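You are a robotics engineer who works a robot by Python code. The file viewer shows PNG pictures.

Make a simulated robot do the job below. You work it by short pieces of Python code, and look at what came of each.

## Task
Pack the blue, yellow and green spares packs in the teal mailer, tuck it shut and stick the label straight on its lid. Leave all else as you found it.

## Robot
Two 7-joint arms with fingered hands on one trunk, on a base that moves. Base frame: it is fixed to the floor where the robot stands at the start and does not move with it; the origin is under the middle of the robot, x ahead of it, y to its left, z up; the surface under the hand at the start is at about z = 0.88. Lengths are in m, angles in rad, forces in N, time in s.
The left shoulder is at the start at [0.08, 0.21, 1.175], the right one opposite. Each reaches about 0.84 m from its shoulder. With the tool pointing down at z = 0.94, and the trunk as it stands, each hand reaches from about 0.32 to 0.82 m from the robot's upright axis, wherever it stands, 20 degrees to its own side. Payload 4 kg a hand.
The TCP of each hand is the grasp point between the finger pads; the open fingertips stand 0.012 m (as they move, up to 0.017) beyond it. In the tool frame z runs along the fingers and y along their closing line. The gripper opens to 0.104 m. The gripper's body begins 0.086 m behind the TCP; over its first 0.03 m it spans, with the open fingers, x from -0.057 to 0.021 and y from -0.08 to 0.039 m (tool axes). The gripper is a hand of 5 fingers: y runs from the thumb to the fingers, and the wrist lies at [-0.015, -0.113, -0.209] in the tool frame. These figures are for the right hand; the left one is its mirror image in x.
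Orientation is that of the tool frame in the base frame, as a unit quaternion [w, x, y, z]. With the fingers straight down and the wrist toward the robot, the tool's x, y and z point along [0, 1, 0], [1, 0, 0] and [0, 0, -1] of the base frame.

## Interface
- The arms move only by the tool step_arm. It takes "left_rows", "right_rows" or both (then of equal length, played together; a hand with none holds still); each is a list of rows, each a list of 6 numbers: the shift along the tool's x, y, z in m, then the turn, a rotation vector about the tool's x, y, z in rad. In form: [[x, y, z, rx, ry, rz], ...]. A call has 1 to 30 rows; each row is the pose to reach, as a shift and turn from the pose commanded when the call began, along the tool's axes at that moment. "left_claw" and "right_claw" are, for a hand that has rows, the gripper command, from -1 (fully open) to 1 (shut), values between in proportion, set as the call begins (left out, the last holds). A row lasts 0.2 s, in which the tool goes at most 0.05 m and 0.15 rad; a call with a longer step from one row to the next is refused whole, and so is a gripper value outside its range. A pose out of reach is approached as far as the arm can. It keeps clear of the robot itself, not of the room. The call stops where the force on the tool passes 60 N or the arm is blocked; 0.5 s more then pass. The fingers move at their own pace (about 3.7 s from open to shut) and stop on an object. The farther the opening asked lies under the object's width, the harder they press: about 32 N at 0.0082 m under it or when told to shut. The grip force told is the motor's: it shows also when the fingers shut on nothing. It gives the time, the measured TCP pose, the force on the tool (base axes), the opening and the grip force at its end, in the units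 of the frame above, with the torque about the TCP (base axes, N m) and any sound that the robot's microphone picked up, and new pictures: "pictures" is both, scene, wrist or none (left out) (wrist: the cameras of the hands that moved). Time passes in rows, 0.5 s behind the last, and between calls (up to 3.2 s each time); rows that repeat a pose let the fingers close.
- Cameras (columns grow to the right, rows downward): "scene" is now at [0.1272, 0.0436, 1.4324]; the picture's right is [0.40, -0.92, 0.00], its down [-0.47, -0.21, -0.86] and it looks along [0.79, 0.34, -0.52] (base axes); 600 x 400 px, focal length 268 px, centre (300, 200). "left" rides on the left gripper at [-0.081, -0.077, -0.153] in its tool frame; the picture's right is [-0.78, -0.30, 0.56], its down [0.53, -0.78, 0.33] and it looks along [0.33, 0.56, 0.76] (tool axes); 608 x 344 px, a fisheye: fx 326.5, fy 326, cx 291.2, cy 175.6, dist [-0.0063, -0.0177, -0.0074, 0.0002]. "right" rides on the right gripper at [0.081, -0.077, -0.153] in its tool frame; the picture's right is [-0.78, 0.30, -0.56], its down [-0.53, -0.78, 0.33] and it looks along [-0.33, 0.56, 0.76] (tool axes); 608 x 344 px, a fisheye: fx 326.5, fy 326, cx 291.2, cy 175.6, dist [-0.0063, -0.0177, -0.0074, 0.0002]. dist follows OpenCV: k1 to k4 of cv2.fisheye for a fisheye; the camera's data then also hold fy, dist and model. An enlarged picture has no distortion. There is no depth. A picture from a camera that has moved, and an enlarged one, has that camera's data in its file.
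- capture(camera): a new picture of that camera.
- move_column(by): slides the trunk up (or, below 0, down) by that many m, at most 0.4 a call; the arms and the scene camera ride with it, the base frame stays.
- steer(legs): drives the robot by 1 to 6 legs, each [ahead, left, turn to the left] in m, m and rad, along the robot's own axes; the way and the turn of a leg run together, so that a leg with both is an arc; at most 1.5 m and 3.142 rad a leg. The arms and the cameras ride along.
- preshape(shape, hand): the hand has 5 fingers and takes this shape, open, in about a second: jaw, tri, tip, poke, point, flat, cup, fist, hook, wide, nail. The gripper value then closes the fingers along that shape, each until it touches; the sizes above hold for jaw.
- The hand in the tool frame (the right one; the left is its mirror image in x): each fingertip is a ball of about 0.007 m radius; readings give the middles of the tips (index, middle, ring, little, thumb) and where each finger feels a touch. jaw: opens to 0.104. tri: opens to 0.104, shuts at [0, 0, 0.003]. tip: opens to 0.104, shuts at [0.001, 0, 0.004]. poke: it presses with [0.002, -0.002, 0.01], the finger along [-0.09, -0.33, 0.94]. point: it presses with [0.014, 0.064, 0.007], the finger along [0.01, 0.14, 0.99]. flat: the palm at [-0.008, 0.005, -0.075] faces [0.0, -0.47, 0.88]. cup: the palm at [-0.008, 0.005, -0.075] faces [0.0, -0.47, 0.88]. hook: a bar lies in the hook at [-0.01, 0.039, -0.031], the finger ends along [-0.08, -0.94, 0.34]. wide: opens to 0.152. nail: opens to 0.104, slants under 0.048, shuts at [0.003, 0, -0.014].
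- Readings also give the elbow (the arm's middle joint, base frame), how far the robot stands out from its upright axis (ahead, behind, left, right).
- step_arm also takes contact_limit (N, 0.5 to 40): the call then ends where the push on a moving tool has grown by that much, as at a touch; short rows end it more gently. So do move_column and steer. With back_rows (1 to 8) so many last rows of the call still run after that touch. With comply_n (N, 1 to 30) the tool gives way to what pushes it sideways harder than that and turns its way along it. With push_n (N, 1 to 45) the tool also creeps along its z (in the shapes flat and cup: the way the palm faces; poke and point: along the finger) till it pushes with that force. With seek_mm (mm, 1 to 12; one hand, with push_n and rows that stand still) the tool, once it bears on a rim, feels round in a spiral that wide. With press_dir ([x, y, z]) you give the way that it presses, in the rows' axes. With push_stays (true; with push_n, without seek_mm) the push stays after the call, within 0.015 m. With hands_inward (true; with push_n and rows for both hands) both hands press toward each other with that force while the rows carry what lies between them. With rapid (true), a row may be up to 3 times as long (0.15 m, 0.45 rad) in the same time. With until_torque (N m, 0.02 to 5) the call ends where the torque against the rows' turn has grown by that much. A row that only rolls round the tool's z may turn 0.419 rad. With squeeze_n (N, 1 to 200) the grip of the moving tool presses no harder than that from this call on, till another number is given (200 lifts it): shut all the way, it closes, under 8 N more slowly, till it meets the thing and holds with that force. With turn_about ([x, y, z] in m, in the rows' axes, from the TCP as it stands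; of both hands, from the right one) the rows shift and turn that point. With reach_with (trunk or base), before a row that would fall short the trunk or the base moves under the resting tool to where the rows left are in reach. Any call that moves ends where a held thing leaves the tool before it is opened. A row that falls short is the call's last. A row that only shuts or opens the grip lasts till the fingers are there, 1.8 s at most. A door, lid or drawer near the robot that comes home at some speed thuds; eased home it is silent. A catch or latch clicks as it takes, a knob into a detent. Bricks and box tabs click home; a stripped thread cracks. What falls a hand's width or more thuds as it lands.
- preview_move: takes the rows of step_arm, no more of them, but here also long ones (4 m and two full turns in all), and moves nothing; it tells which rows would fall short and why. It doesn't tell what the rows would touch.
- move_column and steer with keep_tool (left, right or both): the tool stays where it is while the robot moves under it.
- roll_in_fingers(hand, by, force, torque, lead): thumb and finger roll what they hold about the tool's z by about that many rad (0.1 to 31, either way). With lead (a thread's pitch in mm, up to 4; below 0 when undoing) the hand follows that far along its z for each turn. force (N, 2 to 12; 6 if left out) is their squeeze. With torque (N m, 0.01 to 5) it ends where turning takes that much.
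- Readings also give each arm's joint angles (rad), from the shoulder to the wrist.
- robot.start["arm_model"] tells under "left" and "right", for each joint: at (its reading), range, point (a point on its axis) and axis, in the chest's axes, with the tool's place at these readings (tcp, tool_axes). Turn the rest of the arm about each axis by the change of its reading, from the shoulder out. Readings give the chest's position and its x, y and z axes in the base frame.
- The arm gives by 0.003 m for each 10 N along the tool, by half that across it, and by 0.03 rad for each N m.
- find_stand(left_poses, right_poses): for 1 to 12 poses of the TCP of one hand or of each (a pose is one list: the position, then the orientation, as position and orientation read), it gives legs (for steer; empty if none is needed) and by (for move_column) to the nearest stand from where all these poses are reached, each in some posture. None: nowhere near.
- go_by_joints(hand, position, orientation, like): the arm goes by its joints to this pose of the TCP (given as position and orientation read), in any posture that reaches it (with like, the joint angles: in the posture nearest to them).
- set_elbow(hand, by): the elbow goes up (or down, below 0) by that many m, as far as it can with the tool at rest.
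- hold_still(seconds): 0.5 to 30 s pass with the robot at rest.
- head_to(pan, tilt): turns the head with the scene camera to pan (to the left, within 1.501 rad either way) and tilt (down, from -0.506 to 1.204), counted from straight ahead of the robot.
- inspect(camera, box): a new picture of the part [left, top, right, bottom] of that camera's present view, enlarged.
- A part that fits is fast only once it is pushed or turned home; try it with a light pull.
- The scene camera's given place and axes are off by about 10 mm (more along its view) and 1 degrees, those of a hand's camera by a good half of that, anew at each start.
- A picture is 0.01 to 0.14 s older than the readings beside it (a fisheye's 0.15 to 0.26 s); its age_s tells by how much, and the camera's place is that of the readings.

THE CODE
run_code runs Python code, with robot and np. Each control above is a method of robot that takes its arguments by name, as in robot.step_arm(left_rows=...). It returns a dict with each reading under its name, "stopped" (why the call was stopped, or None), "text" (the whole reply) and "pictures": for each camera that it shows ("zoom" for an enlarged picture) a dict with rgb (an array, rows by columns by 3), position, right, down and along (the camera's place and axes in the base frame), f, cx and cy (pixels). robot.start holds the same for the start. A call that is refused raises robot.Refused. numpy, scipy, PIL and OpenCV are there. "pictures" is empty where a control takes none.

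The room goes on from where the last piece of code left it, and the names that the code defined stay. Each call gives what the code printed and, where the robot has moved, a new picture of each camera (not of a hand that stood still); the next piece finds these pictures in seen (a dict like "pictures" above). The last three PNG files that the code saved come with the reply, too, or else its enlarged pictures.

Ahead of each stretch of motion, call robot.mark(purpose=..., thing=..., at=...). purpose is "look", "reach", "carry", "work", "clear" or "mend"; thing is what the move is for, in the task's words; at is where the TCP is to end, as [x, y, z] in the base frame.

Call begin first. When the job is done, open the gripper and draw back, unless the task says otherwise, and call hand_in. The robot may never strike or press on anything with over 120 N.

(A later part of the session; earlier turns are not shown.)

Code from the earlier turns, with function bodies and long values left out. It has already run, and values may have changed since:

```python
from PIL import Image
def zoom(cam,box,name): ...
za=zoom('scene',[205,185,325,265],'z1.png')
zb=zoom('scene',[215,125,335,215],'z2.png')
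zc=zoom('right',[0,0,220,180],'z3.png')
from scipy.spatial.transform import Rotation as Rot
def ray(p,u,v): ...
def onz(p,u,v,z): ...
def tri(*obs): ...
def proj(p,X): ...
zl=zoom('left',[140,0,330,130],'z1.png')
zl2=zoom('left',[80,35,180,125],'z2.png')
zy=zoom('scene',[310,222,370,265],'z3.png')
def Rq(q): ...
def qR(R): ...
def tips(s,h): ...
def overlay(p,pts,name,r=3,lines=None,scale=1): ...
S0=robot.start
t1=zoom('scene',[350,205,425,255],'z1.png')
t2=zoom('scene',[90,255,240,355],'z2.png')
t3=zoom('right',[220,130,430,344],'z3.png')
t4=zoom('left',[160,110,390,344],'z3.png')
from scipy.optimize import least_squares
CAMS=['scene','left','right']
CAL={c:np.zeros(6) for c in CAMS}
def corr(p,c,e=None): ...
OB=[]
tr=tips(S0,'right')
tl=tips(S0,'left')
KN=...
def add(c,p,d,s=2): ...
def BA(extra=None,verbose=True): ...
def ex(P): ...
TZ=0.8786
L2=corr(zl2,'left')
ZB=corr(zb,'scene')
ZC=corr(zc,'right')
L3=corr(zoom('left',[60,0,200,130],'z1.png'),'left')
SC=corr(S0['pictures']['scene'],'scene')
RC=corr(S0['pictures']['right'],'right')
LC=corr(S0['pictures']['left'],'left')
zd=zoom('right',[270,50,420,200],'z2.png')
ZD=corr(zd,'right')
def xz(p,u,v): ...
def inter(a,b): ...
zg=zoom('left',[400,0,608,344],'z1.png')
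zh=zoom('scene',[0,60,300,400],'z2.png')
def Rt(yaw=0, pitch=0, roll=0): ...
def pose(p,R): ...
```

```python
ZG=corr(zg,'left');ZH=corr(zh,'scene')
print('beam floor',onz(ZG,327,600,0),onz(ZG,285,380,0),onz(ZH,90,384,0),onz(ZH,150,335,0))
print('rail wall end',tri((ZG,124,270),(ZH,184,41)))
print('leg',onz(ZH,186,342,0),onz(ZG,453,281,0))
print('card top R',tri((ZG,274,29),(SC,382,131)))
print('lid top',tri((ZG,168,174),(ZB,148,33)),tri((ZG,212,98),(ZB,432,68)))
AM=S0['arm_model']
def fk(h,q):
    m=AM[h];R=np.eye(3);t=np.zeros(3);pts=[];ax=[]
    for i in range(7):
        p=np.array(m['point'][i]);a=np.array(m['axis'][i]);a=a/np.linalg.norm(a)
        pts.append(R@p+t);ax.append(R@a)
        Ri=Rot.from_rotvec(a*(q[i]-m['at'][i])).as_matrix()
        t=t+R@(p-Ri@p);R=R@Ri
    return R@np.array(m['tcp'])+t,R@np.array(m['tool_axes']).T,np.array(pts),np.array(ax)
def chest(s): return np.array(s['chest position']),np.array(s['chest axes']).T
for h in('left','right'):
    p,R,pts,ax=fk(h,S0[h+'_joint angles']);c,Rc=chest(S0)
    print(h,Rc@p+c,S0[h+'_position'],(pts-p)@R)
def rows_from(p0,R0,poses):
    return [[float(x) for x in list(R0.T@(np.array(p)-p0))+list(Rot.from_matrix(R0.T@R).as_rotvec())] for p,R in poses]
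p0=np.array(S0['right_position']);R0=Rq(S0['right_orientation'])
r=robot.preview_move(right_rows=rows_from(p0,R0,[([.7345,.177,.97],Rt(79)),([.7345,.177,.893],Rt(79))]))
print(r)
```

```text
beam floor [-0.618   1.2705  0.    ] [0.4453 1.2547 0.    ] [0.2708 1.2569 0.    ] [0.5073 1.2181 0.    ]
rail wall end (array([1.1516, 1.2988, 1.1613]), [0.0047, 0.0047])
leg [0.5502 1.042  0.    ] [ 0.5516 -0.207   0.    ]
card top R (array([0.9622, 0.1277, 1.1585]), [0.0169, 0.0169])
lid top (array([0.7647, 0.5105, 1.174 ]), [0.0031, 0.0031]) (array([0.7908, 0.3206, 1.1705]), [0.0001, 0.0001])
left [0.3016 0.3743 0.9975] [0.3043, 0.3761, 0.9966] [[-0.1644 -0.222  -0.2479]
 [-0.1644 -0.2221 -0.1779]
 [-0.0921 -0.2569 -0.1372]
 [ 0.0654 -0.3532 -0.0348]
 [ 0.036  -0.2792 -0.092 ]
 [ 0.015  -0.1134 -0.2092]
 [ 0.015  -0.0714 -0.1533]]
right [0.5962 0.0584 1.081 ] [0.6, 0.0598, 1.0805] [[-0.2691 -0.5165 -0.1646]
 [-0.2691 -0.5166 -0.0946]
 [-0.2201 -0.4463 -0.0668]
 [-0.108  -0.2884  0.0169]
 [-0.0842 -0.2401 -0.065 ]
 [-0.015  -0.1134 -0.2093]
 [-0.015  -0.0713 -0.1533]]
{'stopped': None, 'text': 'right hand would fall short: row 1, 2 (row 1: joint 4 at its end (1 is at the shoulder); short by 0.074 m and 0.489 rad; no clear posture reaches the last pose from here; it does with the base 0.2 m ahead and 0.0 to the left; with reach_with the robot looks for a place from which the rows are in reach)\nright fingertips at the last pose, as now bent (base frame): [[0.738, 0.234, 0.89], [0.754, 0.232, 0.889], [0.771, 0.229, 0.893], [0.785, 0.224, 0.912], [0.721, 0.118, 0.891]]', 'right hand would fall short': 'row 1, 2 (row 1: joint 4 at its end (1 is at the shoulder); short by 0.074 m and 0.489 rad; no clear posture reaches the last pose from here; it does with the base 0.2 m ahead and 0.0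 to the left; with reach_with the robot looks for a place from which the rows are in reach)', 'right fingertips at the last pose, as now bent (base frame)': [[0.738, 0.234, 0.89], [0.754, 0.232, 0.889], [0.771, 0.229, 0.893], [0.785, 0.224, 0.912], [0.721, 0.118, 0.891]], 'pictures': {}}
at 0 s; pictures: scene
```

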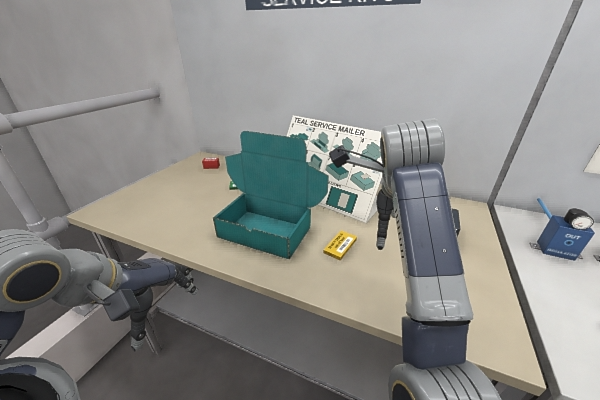

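```python
def ik(h,p,R,q0,c,Rc=np.eye(3),w=0.02):
    pl=Rc.T@(np.array(p)-c);Rl=Rc.T@R;rg=np.array(AM[h]['range']);q=np.array(q0,float)
    for it in range(80):
        pp,RR,pts,ax=fk(h,q)
        e=np.concatenate([pl-pp,0.3*Rot.from_matrix(Rl@RR.T).as_rotvec()])
        if np.linalg.norm(e)<2e-4: break
        J=np.vstack([np.cross(ax,pp-pts).T,0.3*ax.T])
        free=np.ones(7)
        for k in range(3):
            Jf=J*free
            dq=Jf.T@np.linalg.solve(Jf@Jf.T+w*w*np.eye(6),e)
            bad=((q<=rg[:,0]+.031)&(dq<0))|((q>=rg[:,1]-.031)&(dq>0))
            if not bad.any(): break
            free[bad]=0
        dq*=min(1,.4/(np.abs(dq).max()+1e-9))
        q=np.clip(q+dq,rg[:,0]+.03,rg[:,1]-.03)
    return q,np.linalg.norm(e),pts@Rc.T+c
def interp(p0,R0,p1,R1,n):
    rv=Rot.from_matrix(R0.T@R1).as_rotvec()
    return [(np.array(p0)+(np.array(p1)-p0)*t,R0@Rot.from_rotvec(rv*t).as_matrix()) for t in np.arange(1,n+1)/n]
def simpath(h,q,keys,c,Rc=np.eye(3)):
    p,R,_,_=fk(h,q);p=Rc@p+c;R=Rc@R;rg=np.array(AM[h]['range'])
    for name,p1,R1 in keys:
        em=0
        for pp,RR in interp(p,R,p1,R1,12):
            q,e,pts=ik(h,pp,RR,q,c,Rc);em=max(em,e)
        p,R=np.array(p1),R1
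        print(f'{h} {name:10s} err {em:.3f} margin {np.minimum(q-rg[:,0],rg[:,1]-q).min():.2f}',q.round(2),'elbow',pts[3].round(2),'wrist',pts[5].round(2))
    return q
for b in [(0.26,0.47),(0.29,0.5)]:
    c=np.array([*b,1.175]);print(b)
    q=np.array(S0['right_joint angles'])
    for t in np.linspace(0,1,15): q,e,_=ik('right',p0,R0,q,np.array([b[0]*t,b[1]*t,1.175]))
    simpath('right',q,[('yel',[.7345,.177,.89],Rt(79)),('up',[.70,.25,1.02],Rt(85)),('box',[.71,.36,.895],Rt(90)),('up',[.68,.33,1.1],Rt(45)),('tuck',[.785,.38,1.14],Rt(0,10)),('tuck2',[.755,.38,1.105],Rt(0,95)),('o',[.68,.2,1.1],Rt(45,50)),('flap',[.81,.2,1.0],Rt(90,35)),('flap2',[.70,.25,.97],Rt(90,35))],c)
    simpath('left',np.array(S0['left_joint angles']),[('pre',[.9,.72,1.0],Rt(35)),('green',[.945,.67,.888],Rt(35)),('o',[.85,.75,1.02],Rt(0)),('o',[.68,.62,1.02],Rt(-60)),('box',[.71,.48,.89],Rt(-90)),('o',[.68,.65,1.02],Rt(-60)),('blue',[1.078,.766,.89],Rt(-14,20)),('o',[.68,.62,1.02],Rt(-60,20)),('box',[.71,.42,.89],Rt(-90,20)),('flap',[.81,.64,1.0],Rt(-90,35))],c)
```

```text
(0.26, 0.47)
right yel        err 0.000 margin 0.06 [-0.22  1.45  1.7   1.35 -1.1  -1.95 -2.49] elbow [0.62 0.34 1.14] wrist [0.73 0.06 1.1 ]
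right up         err 0.000 margin 0.03 [-0.48  1.9   1.7   1.59 -1.53 -1.98 -2.5 ] elbow [0.58 0.41 1.27] wrist [0.71 0.14 1.23]
right box        err 0.000 margin 0.32 [-0.71  1.68  1.95  1.58 -1.27 -1.69 -2.46] elbow [0.55 0.47 1.22] wrist [0.72 0.25 1.1 ]
right up         err 0.000 margin 0.05 [-1.05  2.12  1.36  1.95 -1.51 -1.65 -1.71] elbow [0.45 0.49 1.33] wrist [0.61 0.24 1.31]
right tuck       err 0.000 margin 0.32 [-1.27  1.84  1.22  1.76 -1.46 -1.17 -0.62] elbow [0.41 0.54 1.25] wrist [0.64 0.36 1.33]
right tuck2      err 0.000 margin 0.11 [-1.76  0.83  1.99  1.9   2.07 -0.86 -2.69] elbow [0.28 0.48 0.98] wrist [0.56 0.37 0.97]
right o          err 0.000 margin 0.14 [-1.67 -0.62  2.42  1.96  1.84 -1.36 -0.73] elbow [0.34 0.1  0.92] wrist [0.53 0.02 1.15]
right flap       err 0.109 margin 0.03 [-1.84 -1.12  1.84  1.32  2.34 -1.46 -1.51] elbow [ 0.39 -0.01  1.04] wrist [ 0.69 -0.01  1.09]
right flap2      err 0.102 margin 0.03 [-1.84 -1.12  1.72  1.43  2.36 -1.48 -1.48] elbow [ 0.39 -0.01  1.04] wrist [0.69 0.03 1.07]
left pre        err 0.173 margin 0.03 [-1.84 -1.12  1.73  1.91  0.62 -1.2   1.11] elbow [0.39 0.94 1.04] wrist [0.63 0.78 1.13]
left green      err 0.211 margin 0.03 [-1.84 -1.12  1.51  1.78  0.6  -0.93  1.18] elbow [0.39 0.95 1.05] wrist [0.63 0.76 1.05]
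left o          err 0.198 margin 0.03 [-1.84 -1.12  1.9   1.86  0.96 -1.17  0.39] elbow [0.39 0.94 1.04] wrist [0.63 0.82 1.17]
left o          err 0.096 margin 0.03 [-1.84 -1.12  1.93  2.1   1.57 -1.35 -0.35] elbow [0.39 0.94 1.04] wrist [0.59 0.77 1.19]
left box        err 0.151 margin 0.03 [-1.84 -1.12  1.35  2.03  1.61 -0.87 -0.94] elbow [0.39 0.95 1.05] wrist [0.59 0.72 1.07]
left o          err 0.139 margin 0.03 [-1.84 -1.12  1.98  2.04  1.6  -1.43 -0.41] elbow [0.39 0.94 1.04] wrist [0.59 0.79 1.2 ]
left blue       err 0.219 margin 0.03 [-1.84 -1.12  1.63  1.48  1.29 -0.45 -0.19] elbow [0.39 0.95 1.05] wrist [0.67 0.87 0.99]
left o          err 0.188 margin 0.03 [-1.83 -1.12  1.89  2.02  1.71 -1.13 -0.48] elbow [0.39 0.94 1.04] wrist [0.6  0.78 1.18]
left box        err 0.155 margin 0.03 [-1.84 -1.12  1.22  2.    1.97 -0.62 -1.23] elbow [0.39 0.95 1.05] wrist [0.59 0.72 1.03]
left flap       err 0.146 margin 0.03 [-1.84 -1.12  1.7   1.52  2.38 -1.21 -1.46] elbow [0.39 0.94 1.04] wrist [0.68 0.88 1.08]
(0.29, 0.5)
right yel        err 0.000 margin 0.07 [-0.14  1.51  1.77  1.41 -1.23 -1.94 -2.63] elbow [0.66 0.35 1.16] wrist [0.73 0.06 1.1 ]
right up         err 0.000 margin 0.03 [-0.41  1.94  1.72  1.67 -1.64 -1.98 -2.64] elbow [0.62 0.42 1.29] wrist [0.71 0.14 1.23]
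right box        err 0.000 margin 0.31 [-0.66  1.73  1.99  1.7  -1.35 -1.69 -2.6 ] elbow [0.59 0.48 1.23] wrist [0.72 0.25 1.1 ]
right up         err 0.000 margin 0.03 [-1.    2.13  1.3   2.03 -1.57 -1.73 -1.85] elbow [0.49 0.51 1.33] wrist [0.61 0.24 1.31]
right tuck       err 0.000 margin 0.33 [-1.28  1.83  1.15  1.89 -1.43 -1.25 -0.74] elbow [0.44 0.57 1.25] wrist [0.64 0.36 1.33]
right tuck2      err 0.000 margin 0.09 [-1.78  0.9   2.17  2.02  1.97 -0.98 -2.52] elbow [0.3  0.52 1.  ] wrist [0.56 0.37 0.97]
right o          err 0.000 margin 0.03 [-1.62 -0.6   2.53  1.93  1.91 -1.51 -0.75] elbow [0.36 0.13 0.92] wrist [0.53 0.02 1.15]
right flap       err 0.088 margin 0.03 [-1.84 -1.12  1.9   1.25  2.32 -1.59 -1.51] elbow [0.42 0.03 1.04] wrist [ 0.71 -0.01  1.09]
right flap2      err 0.080 margin 0.04 [-1.83 -1.11  1.78  1.37  2.34 -1.62 -1.49] elbow [0.42 0.02 1.04] wrist [0.72 0.04 1.08]
left pre        err 0.168 margin 0.03 [-1.84 -1.12  1.7   2.    0.61 -1.27  1.17] elbow [0.42 0.97 1.04] wrist [0.64 0.79 1.14]
left green      err 0.205 margin 0.03 [-1.84 -1.12  1.42  1.89  0.48 -0.99  1.35] elbow [0.42 0.98 1.05] wrist [0.65 0.79 1.06]
left o          err 0.193 margin 0.03 [-1.84 -1.12  1.88  1.95  0.94 -1.23  0.48] elbow [0.42 0.97 1.04] wrist [0.65 0.82 1.17]
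left o          err 0.089 margin 0.03 [-1.84 -1.12  1.89  2.21  1.54 -1.33 -0.24] elbow [0.42 0.97 1.04] wrist [0.59 0.78 1.19]
left box        err 0.154 margin 0.03 [-1.84 -1.12  1.29  2.11  1.54 -0.82 -0.85] elbow [0.42 0.98 1.05] wrist [0.6  0.74 1.06]
left o          err 0.142 margin 0.03 [-1.84 -1.12  1.95  2.16  1.58 -1.41 -0.29] elbow [0.42 0.97 1.04] wrist [0.6  0.79 1.2 ]
left blue       err 0.221 margin 0.03 [-1.84 -1.12  1.57  1.54  0.93 -0.39  0.2 ] elbow [0.42 0.98 1.05] wrist [0.7  0.91 0.97]
left o          err 0.168 margin 0.03 [-1.82 -1.12  1.84  2.16  1.63 -1.08 -0.33] elbow [0.42 0.97 1.04] wrist [0.6  0.78 1.18]
left box        err 0.160 margin 0.03 [-1.84 -1.12  1.16  2.07  1.91 -0.55 -1.17] elbow [0.42 0.98 1.05] wrist [0.6  0.73 1.03]
left flap       err 0.149 margin 0.03 [-1.84 -1.12  1.67  1.6   2.37 -1.17 -1.42] elbow [0.42 0.97 1.04] wrist [0.7  0.88 1.08]
at 0 s; pictures: none, as the robot has not moved
```

```python
def rodr(a,t):
    K=np.array([[0,-a[2],a[1]],[a[2],0,-a[0]],[-a[1],a[0],0]]);return np.eye(3)+np.sin(t)*K+(1-np.cos(t))*K@K
_M={h:(np.array(AM[h]['point']),np.array(AM[h]['axis'])/np.linalg.norm(AM[h]['axis'],axis=1)[:,None],np.array(AM[h]['at']),np.array(AM[h]['tcp']),np.array(AM[h]['tool_axes']).T) for h in AM}
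def fk(h,q):
    Pn,A,at,tcp,TA=_M[h];R=np.eye(3);t=np.zeros(3);pts=np.zeros((7,3));ax=np.zeros((7,3))
    for i in range(7):
        pts[i]=R@Pn[i]+t;ax[i]=R@A[i];Ri=rodr(A[i],q[i]-at[i]);t=t+R@(Pn[i]-Ri@Pn[i]);R=R@Ri
    return R@tcp+t,R@TA,pts,ax
def sols(h,p,R,c,Rc=np.eye(3),q3s=None):
    pl=Rc.T@(np.array(p)-c);Rl=Rc.T@R;rg=np.array(AM[h]['range']);out=[]
    sg=1 if h=='left' else -1
    W=pl+Rl@np.array([.015*sg,-.1134,-.2093])
    for q3 in (np.arange(-2.4,1.21,.2) if q3s is None else q3s):
        q=np.array([0.5,.8,q3,1.5,0,-1,0.])
        for it in range(40):
            _,_,pts,ax=fk(h,q);e=W-pts[5]
            if np.linalg.norm(e)<3e-4:break
            J=np.cross(ax,pts[5]-pts).T[:,[0,1,3]];dq=J.T@np.linalg.solve(J@J.T+1e-4*np.eye(3),e);dq*=min(1,.5/np.abs(dq).max());q[[0,1,3]]+=dq;q[3]=max(q[3],.2)
        if np.linalg.norm(e)>2e-3: continue
        for it in range(40):
            _,RR,pts,ax=fk(h,q);e=Rot.from_matrix(Rl@RR.T).as_rotvec()
            if np.linalg.norm(e)<2e-3:break
            J=ax[4:].T;dq=J.T@np.linalg.solve(J@J.T+1e-3*np.eye(3),e);dq*=min(1,.6/np.abs(dq).max());q[4:]+=dq
        for qq in (q,q*np.array([1,1,1,1,1,-1,1])+np.array([0,0,0,0,np.pi,0,np.pi])):
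            qq=(qq+np.pi)%(2*np.pi)-np.pi
            m=np.minimum(qq-rg[:,0],rg[:,1]-qq).min()
            if m>0: out.append((qq,m,fk(h,qq)[2]@Rc.T+c))
    return out
def show(h,name,p,R,c,neg=True):
    print(h,name)
    for q,m,pts in sols(h,p,R,c,q3s=np.arange(-2.4,1.21,.4)):
        if q[5]<0 or not neg: print('   ',q.round(2),f'm {m:.2f}','elbow',pts[3].round(2),'wr',pts[5].round(2))
c=np.array([.28,.48,1.175])
show('left','green',[.945,.67,.888],Rt(35),c)
show('left','green2',[.945,.67,.888],Rt(-55),c)
show('left','blue',[1.078,.766,.89],Rt(-14,20),c)
show('left','box',[.71,.46,.89],Rt(-90),c)
show('left','boxup',[.71,.46,1.0],Rt(-90),c)
show('left','box0',[.71,.46,.89],Rt(0),c)
show('right','yel',[.7345,.177,.89],Rt(79),c)
show('right','yelup',[.72,.25,1.0],Rt(85),c)
show('right','flap',[.81,.2,1.0],Rt(90,35),c)
show('right','tuck',[.785,.38,1.14],Rt(0,10),c)
show('right','tuck2',[.755,.38,1.105],Rt(0,95),c,False)
```

```text
left green
    [ 0.21  1.81 -2.4   1.06  1.5  -0.91  1.61] m 0.17 elbow [0.64 0.76 1.26] wr [0.84 0.62 1.1 ]
    [ 0.34  1.63 -2.    1.06  1.15 -1.12  1.55] m 0.53 elbow [0.63 0.81 1.2 ] wr [0.84 0.62 1.1 ]
    [ 0.39  1.4  -1.6   1.06  0.8  -1.32  1.41] m 0.69 elbow [0.62 0.82 1.13] wr [0.84 0.62 1.1 ]
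    [ 0.35  1.18 -1.2   1.06  0.45 -1.45  1.22] m 0.56 elbow [0.61 0.8  1.06] wr [0.84 0.62 1.1 ]
    [ 0.23  1.01 -0.8   1.06  0.12 -1.51  1.03] m 0.50 elbow [0.59 0.76 1.  ] wr [0.84 0.62 1.1 ]
    [ 0.06  0.91 -0.4   1.06 -0.17 -1.5   0.85] m 0.51 elbow [0.58 0.71 0.98] wr [0.84 0.62 1.1 ]
    [-0.15  0.88 -0.    1.06 -0.43 -1.45  0.7 ] m 0.55 elbow [0.57 0.66 0.97] wr [0.84 0.62 1.1 ]
    [-0.35  0.91  0.4   1.06 -0.68 -1.37  0.56] m 0.64 elbow [0.57 0.6  0.98] wr [0.84 0.62 1.1 ]
    [-0.52  1.01  0.8   1.06 -0.94 -1.24  0.44] m 0.76 elbow [0.56 0.55 1.  ] wr [0.84 0.62 1.1 ]
    [-0.64  1.18  1.2   1.06 -1.25 -1.06  0.34] m 0.94 elbow [0.57 0.51 1.05] wr [0.84 0.62 1.1 ]
left green2
    [ 0.49  1.57 -2.    0.73  2.48 -0.88 -1.04] m 0.39 elbow [0.61 0.84 1.19] wr [0.89 0.77 1.1 ]
    [ 0.52  1.43 -1.6   0.73  2.   -1.   -0.93] m 0.69 elbow [0.61 0.85 1.13] wr [0.89 0.77 1.1 ]
    [ 0.5   1.28 -1.2   0.73  1.59 -1.15 -0.89] m 0.69 elbow [0.6  0.84 1.08] wr [0.89 0.77 1.1 ]
    [ 0.42  1.16 -0.8   0.73  1.23 -1.29 -0.91] m 0.69 elbow [0.6  0.81 1.04] wr [0.89 0.77 1.1 ]
    [ 0.3   1.09 -0.4   0.73  0.9  -1.4  -0.98] m 0.61 elbow [0.6  0.77 1.02] wr [0.89 0.77 1.1 ]
    [ 0.15  1.06 -0.    0.73  0.57 -1.49 -1.07] m 0.52 elbow [0.61 0.73 1.01] wr [0.89 0.77 1.1 ]
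    [ 0.01  1.09  0.4   0.73  0.25 -1.54 -1.19] m 0.47 elbow [0.62 0.68 1.02] wr [0.89 0.77 1.1 ]
    [-0.11  1.16  0.8   0.73 -0.1  -1.55 -1.32] m 0.46 elbow [0.62 0.65 1.04] wr [0.89 0.77 1.1 ]
    [-0.19  1.28  1.2   0.73 -0.46 -1.51 -1.46] m 0.50 elbow [0.63 0.62 1.08] wr [0.89 0.77 1.1 ]
left blue
    [ 0.42  1.42 -2.    0.38  2.63 -0.39 -0.83] m 0.23 elbow [0.62 0.83 1.14] wr [0.91 0.82 1.05]
    [ 0.44  1.35 -1.6   0.38  2.1  -0.45 -0.7 ] m 0.35 elbow [0.61 0.83 1.11] wr [0.91 0.82 1.05]
    [ 0.42  1.27 -1.2   0.38  1.66 -0.52 -0.65] m 0.35 elbow [0.61 0.82 1.08] wr [0.91 0.82 1.05]
    [ 0.38  1.21 -0.8   0.38  1.29 -0.59 -0.66] m 0.35 elbow [0.61 0.8  1.06] wr [0.91 0.82 1.05]
    [ 0.32  1.17 -0.4   0.38  0.95 -0.66 -0.72] m 0.35 elbow [0.61 0.78 1.04] wr [0.91 0.82 1.05]
    [ 0.24  1.16 -0.    0.38  0.64 -0.71 -0.79] m 0.35 elbow [0.62 0.75 1.04] wr [0.91 0.82 1.05]
    [ 0.17  1.17  0.4   0.38  0.34 -0.74 -0.89] m 0.35 elbow [0.62 0.72 1.04] wr [0.91 0.82 1.05]
    [ 0.1   1.21  0.8   0.38  0.05 -0.76 -0.99] m 0.35 elbow [0.63 0.7  1.06] wr [0.91 0.82 1.05]
    [ 0.06  1.27  1.2   0.38 -0.26 -0.75 -1.1 ] m 0.35 elbow [0.64 0.69 1.08] wr [0.91 0.82 1.05]
left box
    [ 0.42  1.71 -2.    1.59  2.21 -0.61 -0.8 ] m 0.45 elbow [0.62 0.83 1.23] wr [0.72 0.57 1.1 ]
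    [ 0.51  1.32 -1.6   1.59  1.66 -0.99 -0.6 ] m 0.85 elbow [0.6  0.85 1.1 ] wr [0.72 0.57 1.1 ]
    [ 0.44  0.95 -1.2   1.59  1.31 -1.36 -0.63] m 0.65 elbow [0.57 0.81 1.  ] wr [0.72 0.57 1.1 ]
    [ 0.25  0.72 -0.8   1.59  1.05 -1.61 -0.73] m 0.40 elbow [0.54 0.75 0.94] wr [0.72 0.57 1.1 ]
    [-0.02  0.61 -0.4   1.59  0.84 -1.76 -0.85] m 0.24 elbow [0.52 0.69 0.92] wr [0.72 0.57 1.1 ]
    [-0.3   0.58 -0.    1.59  0.65 -1.88 -0.97] m 0.13 elbow [0.5  0.64 0.91] wr [0.72 0.57 1.1 ]
    [-0.59  0.61  0.4   1.59  0.44 -1.96 -1.12] m 0.05 elbow [0.48 0.59 0.92] wr [0.72 0.57 1.1 ]
left boxup
    [ 0.42  2.09 -2.    1.61  2.68 -0.7  -0.95] m 0.07 elbow [0.58 0.81 1.33] wr [0.72 0.57 1.21]
    [ 0.51  1.73 -1.6   1.61  2.06 -0.97 -0.58] m 0.44 elbow [0.61 0.85 1.22] wr [0.72 0.57 1.21]
    [ 0.44  1.33 -1.2   1.61  1.62 -1.36 -0.46] m 0.65 elbow [0.61 0.83 1.1 ] wr [0.72 0.57 1.21]
    [ 0.24  1.04 -0.8   1.61  1.3  -1.69 -0.5 ] m 0.31 elbow [0.6  0.76 1.01] wr [0.72 0.57 1.21]
    [-0.02  0.89 -0.4   1.61  1.02 -1.93 -0.61] m 0.07 elbow [0.58 0.69 0.97] wr [0.72 0.57 1.21]
left box0
    [-0.14  2.07 -2.4   1.85  1.15 -0.92  2.17] m 0.10 elbow [0.61 0.67 1.33] wr [0.6  0.48 1.1 ]
    [ 0.11  1.73 -2.    1.85  0.94 -1.28  1.95] m 0.43 elbow [0.65 0.74 1.23] wr [0.6  0.48 1.1 ]
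    [ 0.23  1.21 -1.6   1.85  0.57 -1.65  1.56] m 0.36 elbow [0.63 0.77 1.07] wr [0.6  0.48 1.1 ]
    [ 0.14  0.77 -1.2   1.85  0.16 -1.81  1.13] m 0.19 elbow [0.56 0.74 0.95] wr [0.6  0.48 1.1 ]
    [-0.1   0.54 -0.8   1.85 -0.12 -1.82  0.85] m 0.19 elbow [0.5  0.69 0.91] wr [0.6  0.48 1.1 ]
    [-0.4   0.44 -0.4   1.85 -0.29 -1.78  0.68] m 0.22 elbow [0.46 0.65 0.9 ] wr [0.6  0.48 1.1 ]
    [-0.73  0.41 -0.    1.85 -0.42 -1.74  0.55] m 0.27 elbow [0.43 0.62 0.89] wr [0.6  0.48 1.1 ]
    [-1.05  0.44  0.4   1.85 -0.54 -1.67  0.43] m 0.33 elbow [0.41 0.59 0.9 ] wr [0.6  0.48 1.1 ]
    [-1.36  0.54  0.8   1.85 -0.67 -1.58  0.28] m 0.43 elbow [0.37 0.55 0.91] wr [0.6  0.48 1.1 ]
    [-1.6   0.77  1.2   1.85 -0.86 -1.39  0.09] m 0.27 elbow [0.33 0.49 0.95] wr [0.6  0.48 1.1 ]
right yel
    [ 1.15  1.69 -2.    1.42  2.48 -1.02 -1.52] m 0.38 elbow [ 0.46 -0.01  1.22] wr [0.73 0.06 1.1 ]
    [ 1.23  1.36 -1.6   1.42  1.98 -1.29 -1.29] m 0.64 elbow [ 0.44 -0.02  1.11] wr [0.73 0.06 1.1 ]
    [ 1.17  1.05 -1.2   1.42  1.6  -1.61 -1.22] m 0.40 elbow [0.44 0.03 1.02] wr [0.73 0.06 1.1 ]
    [ 1.    0.83 -0.8   1.42  1.29 -1.86 -1.25] m 0.15 elbow [0.46 0.08 0.96] wr [0.73 0.06 1.1 ]
right yelup
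    [ 1.05  2.09 -2.    1.59  2.82 -1.03 -1.49] m 0.04 elbow [0.47 0.04 1.33] wr [0.73 0.14 1.21]
    [ 1.14  1.72 -1.6   1.59  2.31 -1.24 -1.15] m 0.44 elbow [ 0.46 -0.01  1.22] wr [0.73 0.14 1.21]
    [ 1.08  1.33 -1.2   1.59  1.88 -1.58 -0.95] m 0.42 elbow [0.48 0.   1.1 ] wr [0.73 0.14 1.21]
    [ 0.89  1.05 -0.8   1.59  1.56 -1.91 -0.9 ] m 0.10 elbow [0.51 0.06 1.01] wr [0.73 0.14 1.21]
right flap
    [ 0.78  1.71 -2.4   0.7  -2.78 -1.71 -2.02] m 0.08 elbow [0.56 0.05 1.23] wr [ 0.82 -0.01  1.11]
    [ 0.9   1.45 -1.6   0.7   2.75 -1.71 -1.74] m 0.12 elbow [0.53 0.02 1.14] wr [ 0.82 -0.01  1.11]
    [ 0.87  1.31 -1.2   0.7   2.37 -1.79 -1.61] m 0.22 elbow [0.53 0.04 1.09] wr [ 0.82 -0.01  1.11]
    [ 0.79  1.19 -0.8   0.7   2.02 -1.9  -1.53] m 0.10 elbow [0.54 0.06 1.05] wr [ 0.83 -0.01  1.11]
right tuck
    [ 0.65  1.87 -1.2   1.84  1.19 -1.56  1.2 ] m 0.29 elbow [0.58 0.08 1.26] wr [0.64 0.36 1.33]
    [ 0.36  1.42 -0.8   1.84  0.7  -2.    0.88] m 0.01 elbow [0.63 0.15 1.12] wr [0.64 0.36 1.33]
    [-0.69  1.19  0.4   1.84 -0.71 -1.99 -0.26] m 0.02 elbow [0.56 0.45 1.05] wr [0.64 0.36 1.33]
    [-1.03  1.42  0.8   1.84 -1.09 -1.68 -0.52] m 0.33 elbow [0.5  0.53 1.12] wr [0.64 0.37 1.33]
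    [-1.32  1.87  1.2   1.84 -1.48 -1.16 -0.67] m 0.29 elbow [0.41 0.55 1.26] wr [0.64 0.36 1.33]
right tuck2
    [ 0.49 -0.24 -0.8   1.97  0.19  0.55 -0.49] m 0.60 elbow [0.28 0.3  0.89] wr [0.56 0.37 0.97]
    [ 0.   -0.17 -0.4   1.97  0.45  0.59 -0.7 ] m 0.60 elbow [0.29 0.26 0.88] wr [0.56 0.36 0.97]
    [ 0.   -0.17 -0.4   1.97 -2.69 -0.59  2.44] m 0.17 elbow [0.29 0.26 0.88] wr [0.56 0.36 0.97]
    [-0.45 -0.15 -0.    1.97 -2.55 -0.62  2.33] m 0.31 elbow [0.3  0.24 0.88] wr [0.56 0.37 0.97]
    [-0.45 -0.15 -0.    1.97  0.59  0.62 -0.81] m 0.60 elbow [0.3  0.24 0.88] wr [0.56 0.36 0.97]
    [-0.91 -0.17  0.4   1.97 -2.43 -0.67  2.23] m 0.44 elbow [0.31 0.22 0.88] wr [0.56 0.37 0.97]
    [-0.91 -0.17  0.4   1.97  0.72  0.67 -0.91] m 0.60 elbow [0.31 0.22 0.88] wr [0.56 0.37 0.97]
    [-1.4  -0.24  0.8   1.97 -2.25 -0.76  2.11] m 0.47 elbow [0.33 0.19 0.89] wr [0.56 0.37 0.97]
    [-1.4  -0.24  0.8   1.97  0.89  0.76 -1.04] m 0.47 elbow [0.33 0.19 0.89] wr [0.56 0.37 0.97]
at 0 s; pictures: none, as the robot has not moved
```

```python
from scipy.interpolate import PchipInterpolator
from scipy.spatial.transform import Slerp
ST=dict(S0)
def upd(r,quiet=False):
    for k,v in r.items():
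        if k not in('pictures',): ST[k]=v
    if not quiet: print(r['text'])
    return r
def cur(h): return np.array(ST[h+'_position']),Rq(ST[h+'_orientation'])
def brief(r,hs=('left','right')):
    print('t',r.get('t'),'stopped',r['stopped'])
    std=('stopped','text','t','pictures','trunk travel left (down, up)','robot x, y, heading','stands out','chest position','chest axes','head pan, tilt')
    for h in hs:
        if h+'_position' in r: print(' ',h,r[h+'_position'],r[h+'_orientation'],'F',r[h+'_ft_force'],'w',r[h+'_gripper_width'],'g',r[h+'_finger_force'],'q',r[h+'_joint angles'],'elb',r[h+'_elbow'])
    for k,v in r.items():
        if k not in std and not any(k==h+'_'+s for h in('left','right') for s in('position','orientation','ft_force','wrist_torque','gripper_width','finger_force','shape','fingertips','joint angles','elbow')): print('  *',k,':',v)
def dense(start,wps,us,u):
    Ps=np.array([start[0]]+[w[0] for w in wps],float)
    Q=Rot.from_matrix(np.array([start[1]]+[w[1] for w in wps])).as_quat()
    for i in range(1,len(Q)):
        if Q[i]@Q[i-1]<0:Q[i]*=-1
    if len(wps)==1:
        return Ps[0]+np.outer(u,Ps[1]-Ps[0]),Slerp([0,1],Rot.from_quat(Q))(np.clip(u,0,1))
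    return PchipInterpolator(us,Ps)(u),Rot.from_quat(PchipInterpolator(us,Q)(u))
def plan(paths,v=.04,w=.13,starts=None,ease=True):
    starts=starts or {}
    st={h:starts.get(h) or cur(h) for h in paths}
    n=len(next(iter(paths.values())));L=np.zeros(n)
    for h,wps in paths.items():
        a=st[h]
        for i,b in enumerate(wps):
            L[i]=max(L[i],np.linalg.norm(np.array(b[0])-a[0])/v,Rot.from_matrix(a[1].T@b[1]).magnitude()/w,1e-3);a=(np.array(b[0]),b[1])
    us=np.concatenate([[0],np.cumsum(L)/L.sum()]);u=np.linspace(0,1,400);ds=np.zeros(399)
    for h,wps in paths.items():
        Pp,Rr=dense(st[h],wps,us,u)
        ds=np.maximum(ds,np.maximum(np.linalg.norm(np.diff(Pp,axis=0),axis=1)/v,(Rr[:-1].inv()*Rr[1:]).magnitude()/w))
    s=np.concatenate([[0],np.cumsum(ds+1e-9)]);N=1
    while True:
        sp=np.ones(N)
        if ease:
            sp=np.minimum(1,np.minimum((np.arange(N)+1)*.5,(N-np.arange(N))*.35))
        if sp.sum()>=s[-1]:break
        N+=1
    uu=np.interp(np.cumsum(sp)/sp.sum()*s[-1],s,u);out={}
    for h,wps in paths.items():
        Pp,Rr=dense(st[h],wps,us,uu);out[h]=list(zip(Pp,Rr.as_matrix()))
    return st,out
def move(left=None,right=None,v=.04,w=.13,preview=False,starts=None,hold=0,ease=True,**kw):
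    paths={h:x for h,x in(('left',left),('right',right)) if x}
    st,out=plan(paths,v,w,starts,ease)
    for h in out: out[h]+= [out[h][-1]]*hold
    N=len(next(iter(out.values())))
    if preview:
        idx=np.unique(np.linspace(0,N-1,min(N,30)).round().astype(int))
        r=robot.preview_move(**{h+'_rows':rows_from(*st[h],[out[h][i] for i in idx]) for h in out});print(N,'rows:',r['text']);return r
    for i in range(0,N,30):
        r=robot.step_arm(**{h+'_rows':rows_from(*st[h],out[h][i:i+30]) for h in out},**kw);upd(r,True)
        if r['stopped']:break
        st={h:out[h][min(i+29,N-1)] for h in out}
    print(N,'rows');brief(r,list(out));return r
def Rz(a): return Rot.from_euler('z',a,degrees=True).as_matrix()
B1=np.array([.29,.54,0]);H1=-15
pr=Rz(-H1)@(np.array([.70,.14,.99])-B1);Rr=Rz(-H1)@Rt(60)
print(pr)
wp=[([.55,-.12,1.03],Rt(30)),(pr,Rr)]
r=move(right=wp,preview=True)
if 'short' not in r['text']:
    robot.mark(purpose='reach',thing='yellow spares pack',at=[float(x) for x in pr])
    r=move(right=wp,right_claw=-0.55)
```

```text
[ 0.4996 -0.2803  0.99  ]
13 rows: every row is in reach
right fingertips at the last pose, as now bent (base frame): [[0.507, -0.224, 0.987], [0.523, -0.227, 0.986], [0.54, -0.231, 0.99], [0.554, -0.237, 1.009], [0.482, -0.338, 0.988]]
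13 rows
t 3.7 stopped None
  right [0.498, -0.2798, 0.9911] [0.0, 0.131, 0.991, 0.0] F [0.5, 0.1, -0.3] w 0.0788 g 0.0 q [0.721, 1.007, -0.473, 1.358, 1.232, -2.011, -1.03] elb [0.2574, -0.3782, 1.0006]
  * right joints allow a turn about the tool's z of : [1.92, -1.92]
at 4 s; pictures: scene, right
```

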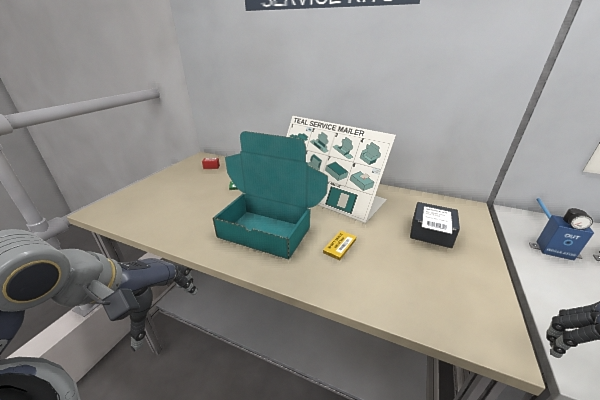

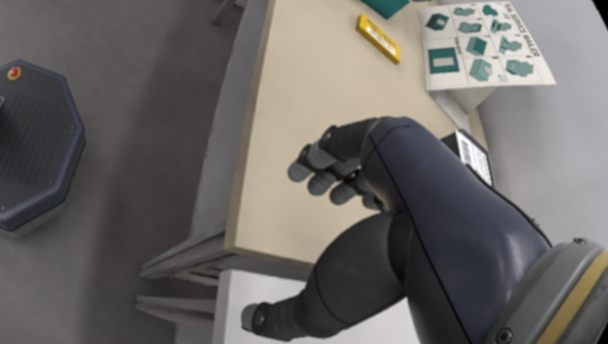

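```python
d1=zoom('scene',[395,195,475,252],'z1.png')
d2=zoom('right',[415,0,560,110],'z2.png')
Image.open('z2.png').rotate(90).resize((1000,1000),Image.LANCZOS).save('z2.png')
d3=zoom('right',[435,120,505,190],'z3.png')
S1=dict(ST)
```

```text
at 4 s; pictures: z1.png, z2.png, z3.png
```

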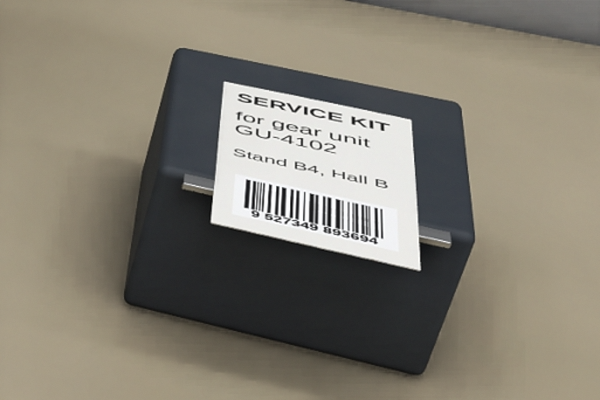

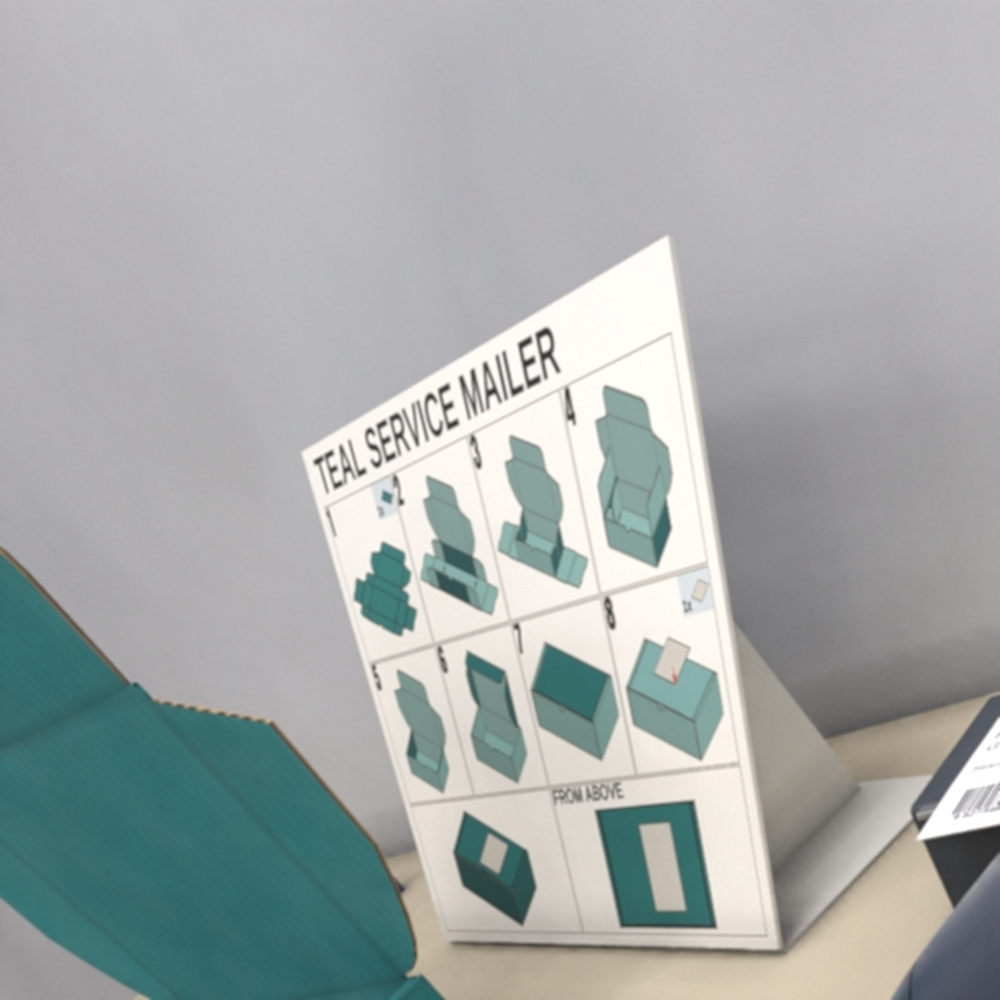

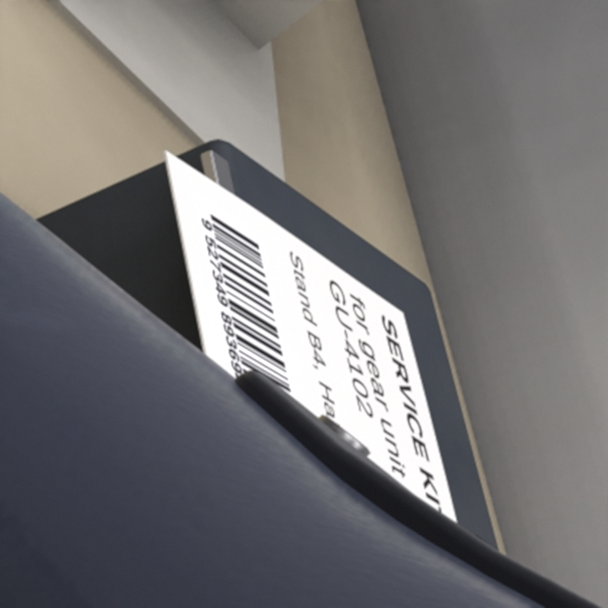

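```python
D1=corr(d1,'scene');D3=corr(d3,'right');D2=corr(d2,'right')
print('label FL',tri((D1,211,222),(D3,165,150)),'BL',tri((D1,224,81),(D3,404,313),(ZD,314,185)))
print('disp bottom',onz(D1,124,303,TZ),onz(D1,422,376,TZ))
th=np.radians(H1);V=np.array([[np.sin(th),-(1-np.cos(th))],[1-np.cos(th),np.sin(th)]])/th
al=np.linalg.solve(V,B1[:2]);print(al)
robot.mark(purpose='reach',thing='spares packs',at=[.70,.14,.99])
r=upd(robot.steer(legs=[[float(al[0]),float(al[1]),float(th)]]))
```

```text
label FL (array([ 0.8182, -0.0314,  0.9589]), [0.0017, 0.0017]) BL (array([ 0.9343, -0.0308,  0.9583]), [0.0024, 0.0019, 0.0009])
disp bottom [ 0.8634 -0.0119  0.8786] [ 0.8636 -0.1319  0.8786]
[0.2177 0.5749]
t: 7.3
left_position: [0.6857, 0.8201, 0.9971]
left_orientation: [0.0, 0.795, 0.607, 0.0]
left_ft_force: [0.1, 0.3, 0.7]
left_wrist_torque: [0.0, 0.0, -0.04]
left_gripper_width: 0.1037
left_finger_force: 0.0
left_shape: jaw
left_fingertips: [[-0.0058, 0.0587, 0.0024], [0.0111, 0.0594, 0.0045], [0.0275, 0.0605, -0.0004], [0.0428, 0.0573, -0.019], [-0.0001, -0.0593, 0.0023]]
left_joint angles: [-1.119, -1.1, 1.995, 2.286, 1.374, -1.541, 0.099]
left_elbow: [0.3586, 0.9758, 1.0317]
right_position: [0.7005, 0.1366, 0.9906]
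right_orientation: [0.0, 0.263, 0.965, 0.001]
right_ft_force: [0.0, 0.2, -0.4]
right_wrist_torque: [-0.02, 0.01, -0.01]
right_gripper_width: 0.0788
right_finger_force: 0.0
right_shape: jaw
right_fingertips: [[0.0063, 0.0463, 0.0041], [-0.011, 0.0473, 0.0038], [-0.0262, 0.0485, -0.0003], [-0.0431, 0.05, -0.0155], [0.0004, -0.0481, 0.0031]]
right_joint angles: [0.721, 1.007, -0.473, 1.358, 1.232, -2.012, -1.028]
right_elbow: [0.4425, 0.1066, 0.9996]
trunk travel left (down, up): [-0.551, 0.289]
robot x, y, heading: [0.2953, 0.54, -0.268]
stands out: [0.563, 0.27, 0.506, 0.45]
chest position: [0.2956, 0.5391, 1.1742]
chest axes: [[0.9645, -0.2641, -0.0011], [0.2641, 0.9645, 0.0011], [0.0008, -0.0013, 1.0]]
head pan, tilt: [0.412, 0.539]
at 7 s; pictures: scene, right, left
```

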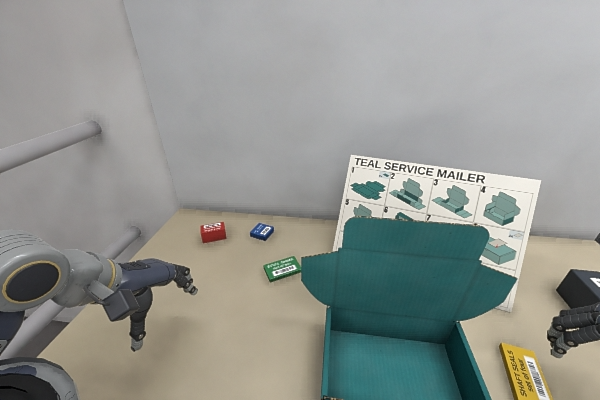

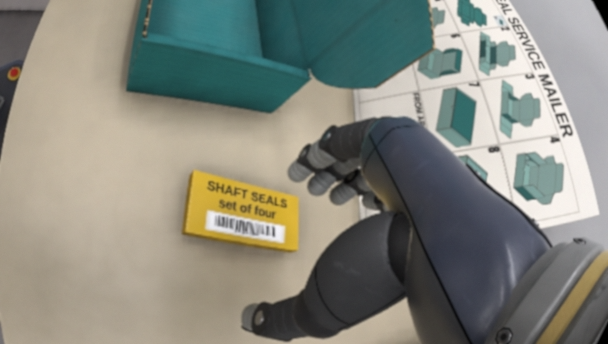

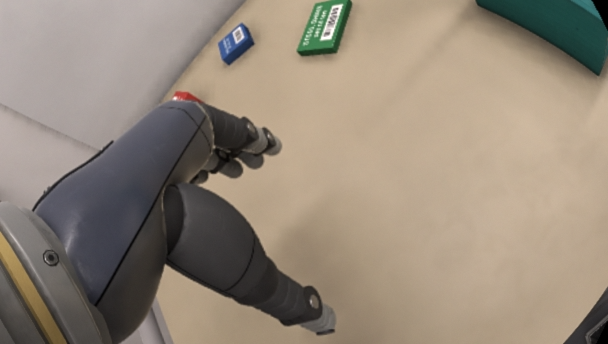

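```python
robot.mark(purpose='look',thing='teal mailer',at=ST['left_position'])
r=upd(robot.head_to(pan=0.12,tilt=0.80),True)
def zooms(specs,name):
    ps=[robot.inspect(camera=c,box=[int(x) for x in b])['pictures']['zoom'] for c,b in specs]
    H=max(p['rgb'].shape[0] for p in ps)
    Image.fromarray(np.hstack([np.pad(p['rgb'],((0,H-p['rgb'].shape[0]),(0,700-p['rgb'].shape[1] if i<len(ps)-1 else 0),(0,0))) for i,p in enumerate(ps)])).save(name)
    return ps
def cap(c): return robot.capture(camera=c)['pictures'][c]
def boxaround(c,pts,m=8):
    p=cap(c);uv=proj(corr(p,c),np.array(pts));H,W=p['rgb'].shape[:2]
    lo=uv.min(0)-m;hi=uv.max(0)+m
    return c,[max(0,lo[0]),max(0,lo[1]),min(W,hi[0]),min(H,hi[1])]
a1,a2=zooms([boxaround('scene',[[1.11,.81,.9],[.88,.6,.88]]),('left',[205,0,365,80])],'z1.png')
a3,a4=zooms([boxaround('scene',[[.62,.55,.95],[.62,.29,.95],[.79,.29,.96],[.79,.55,.96],[.62,.29,.88],[.62,.55,.88]]),('right',[115,0,330,260])],'z2.png')
```

```text
at 8 s; pictures: scene, z1.png, z2.png
```

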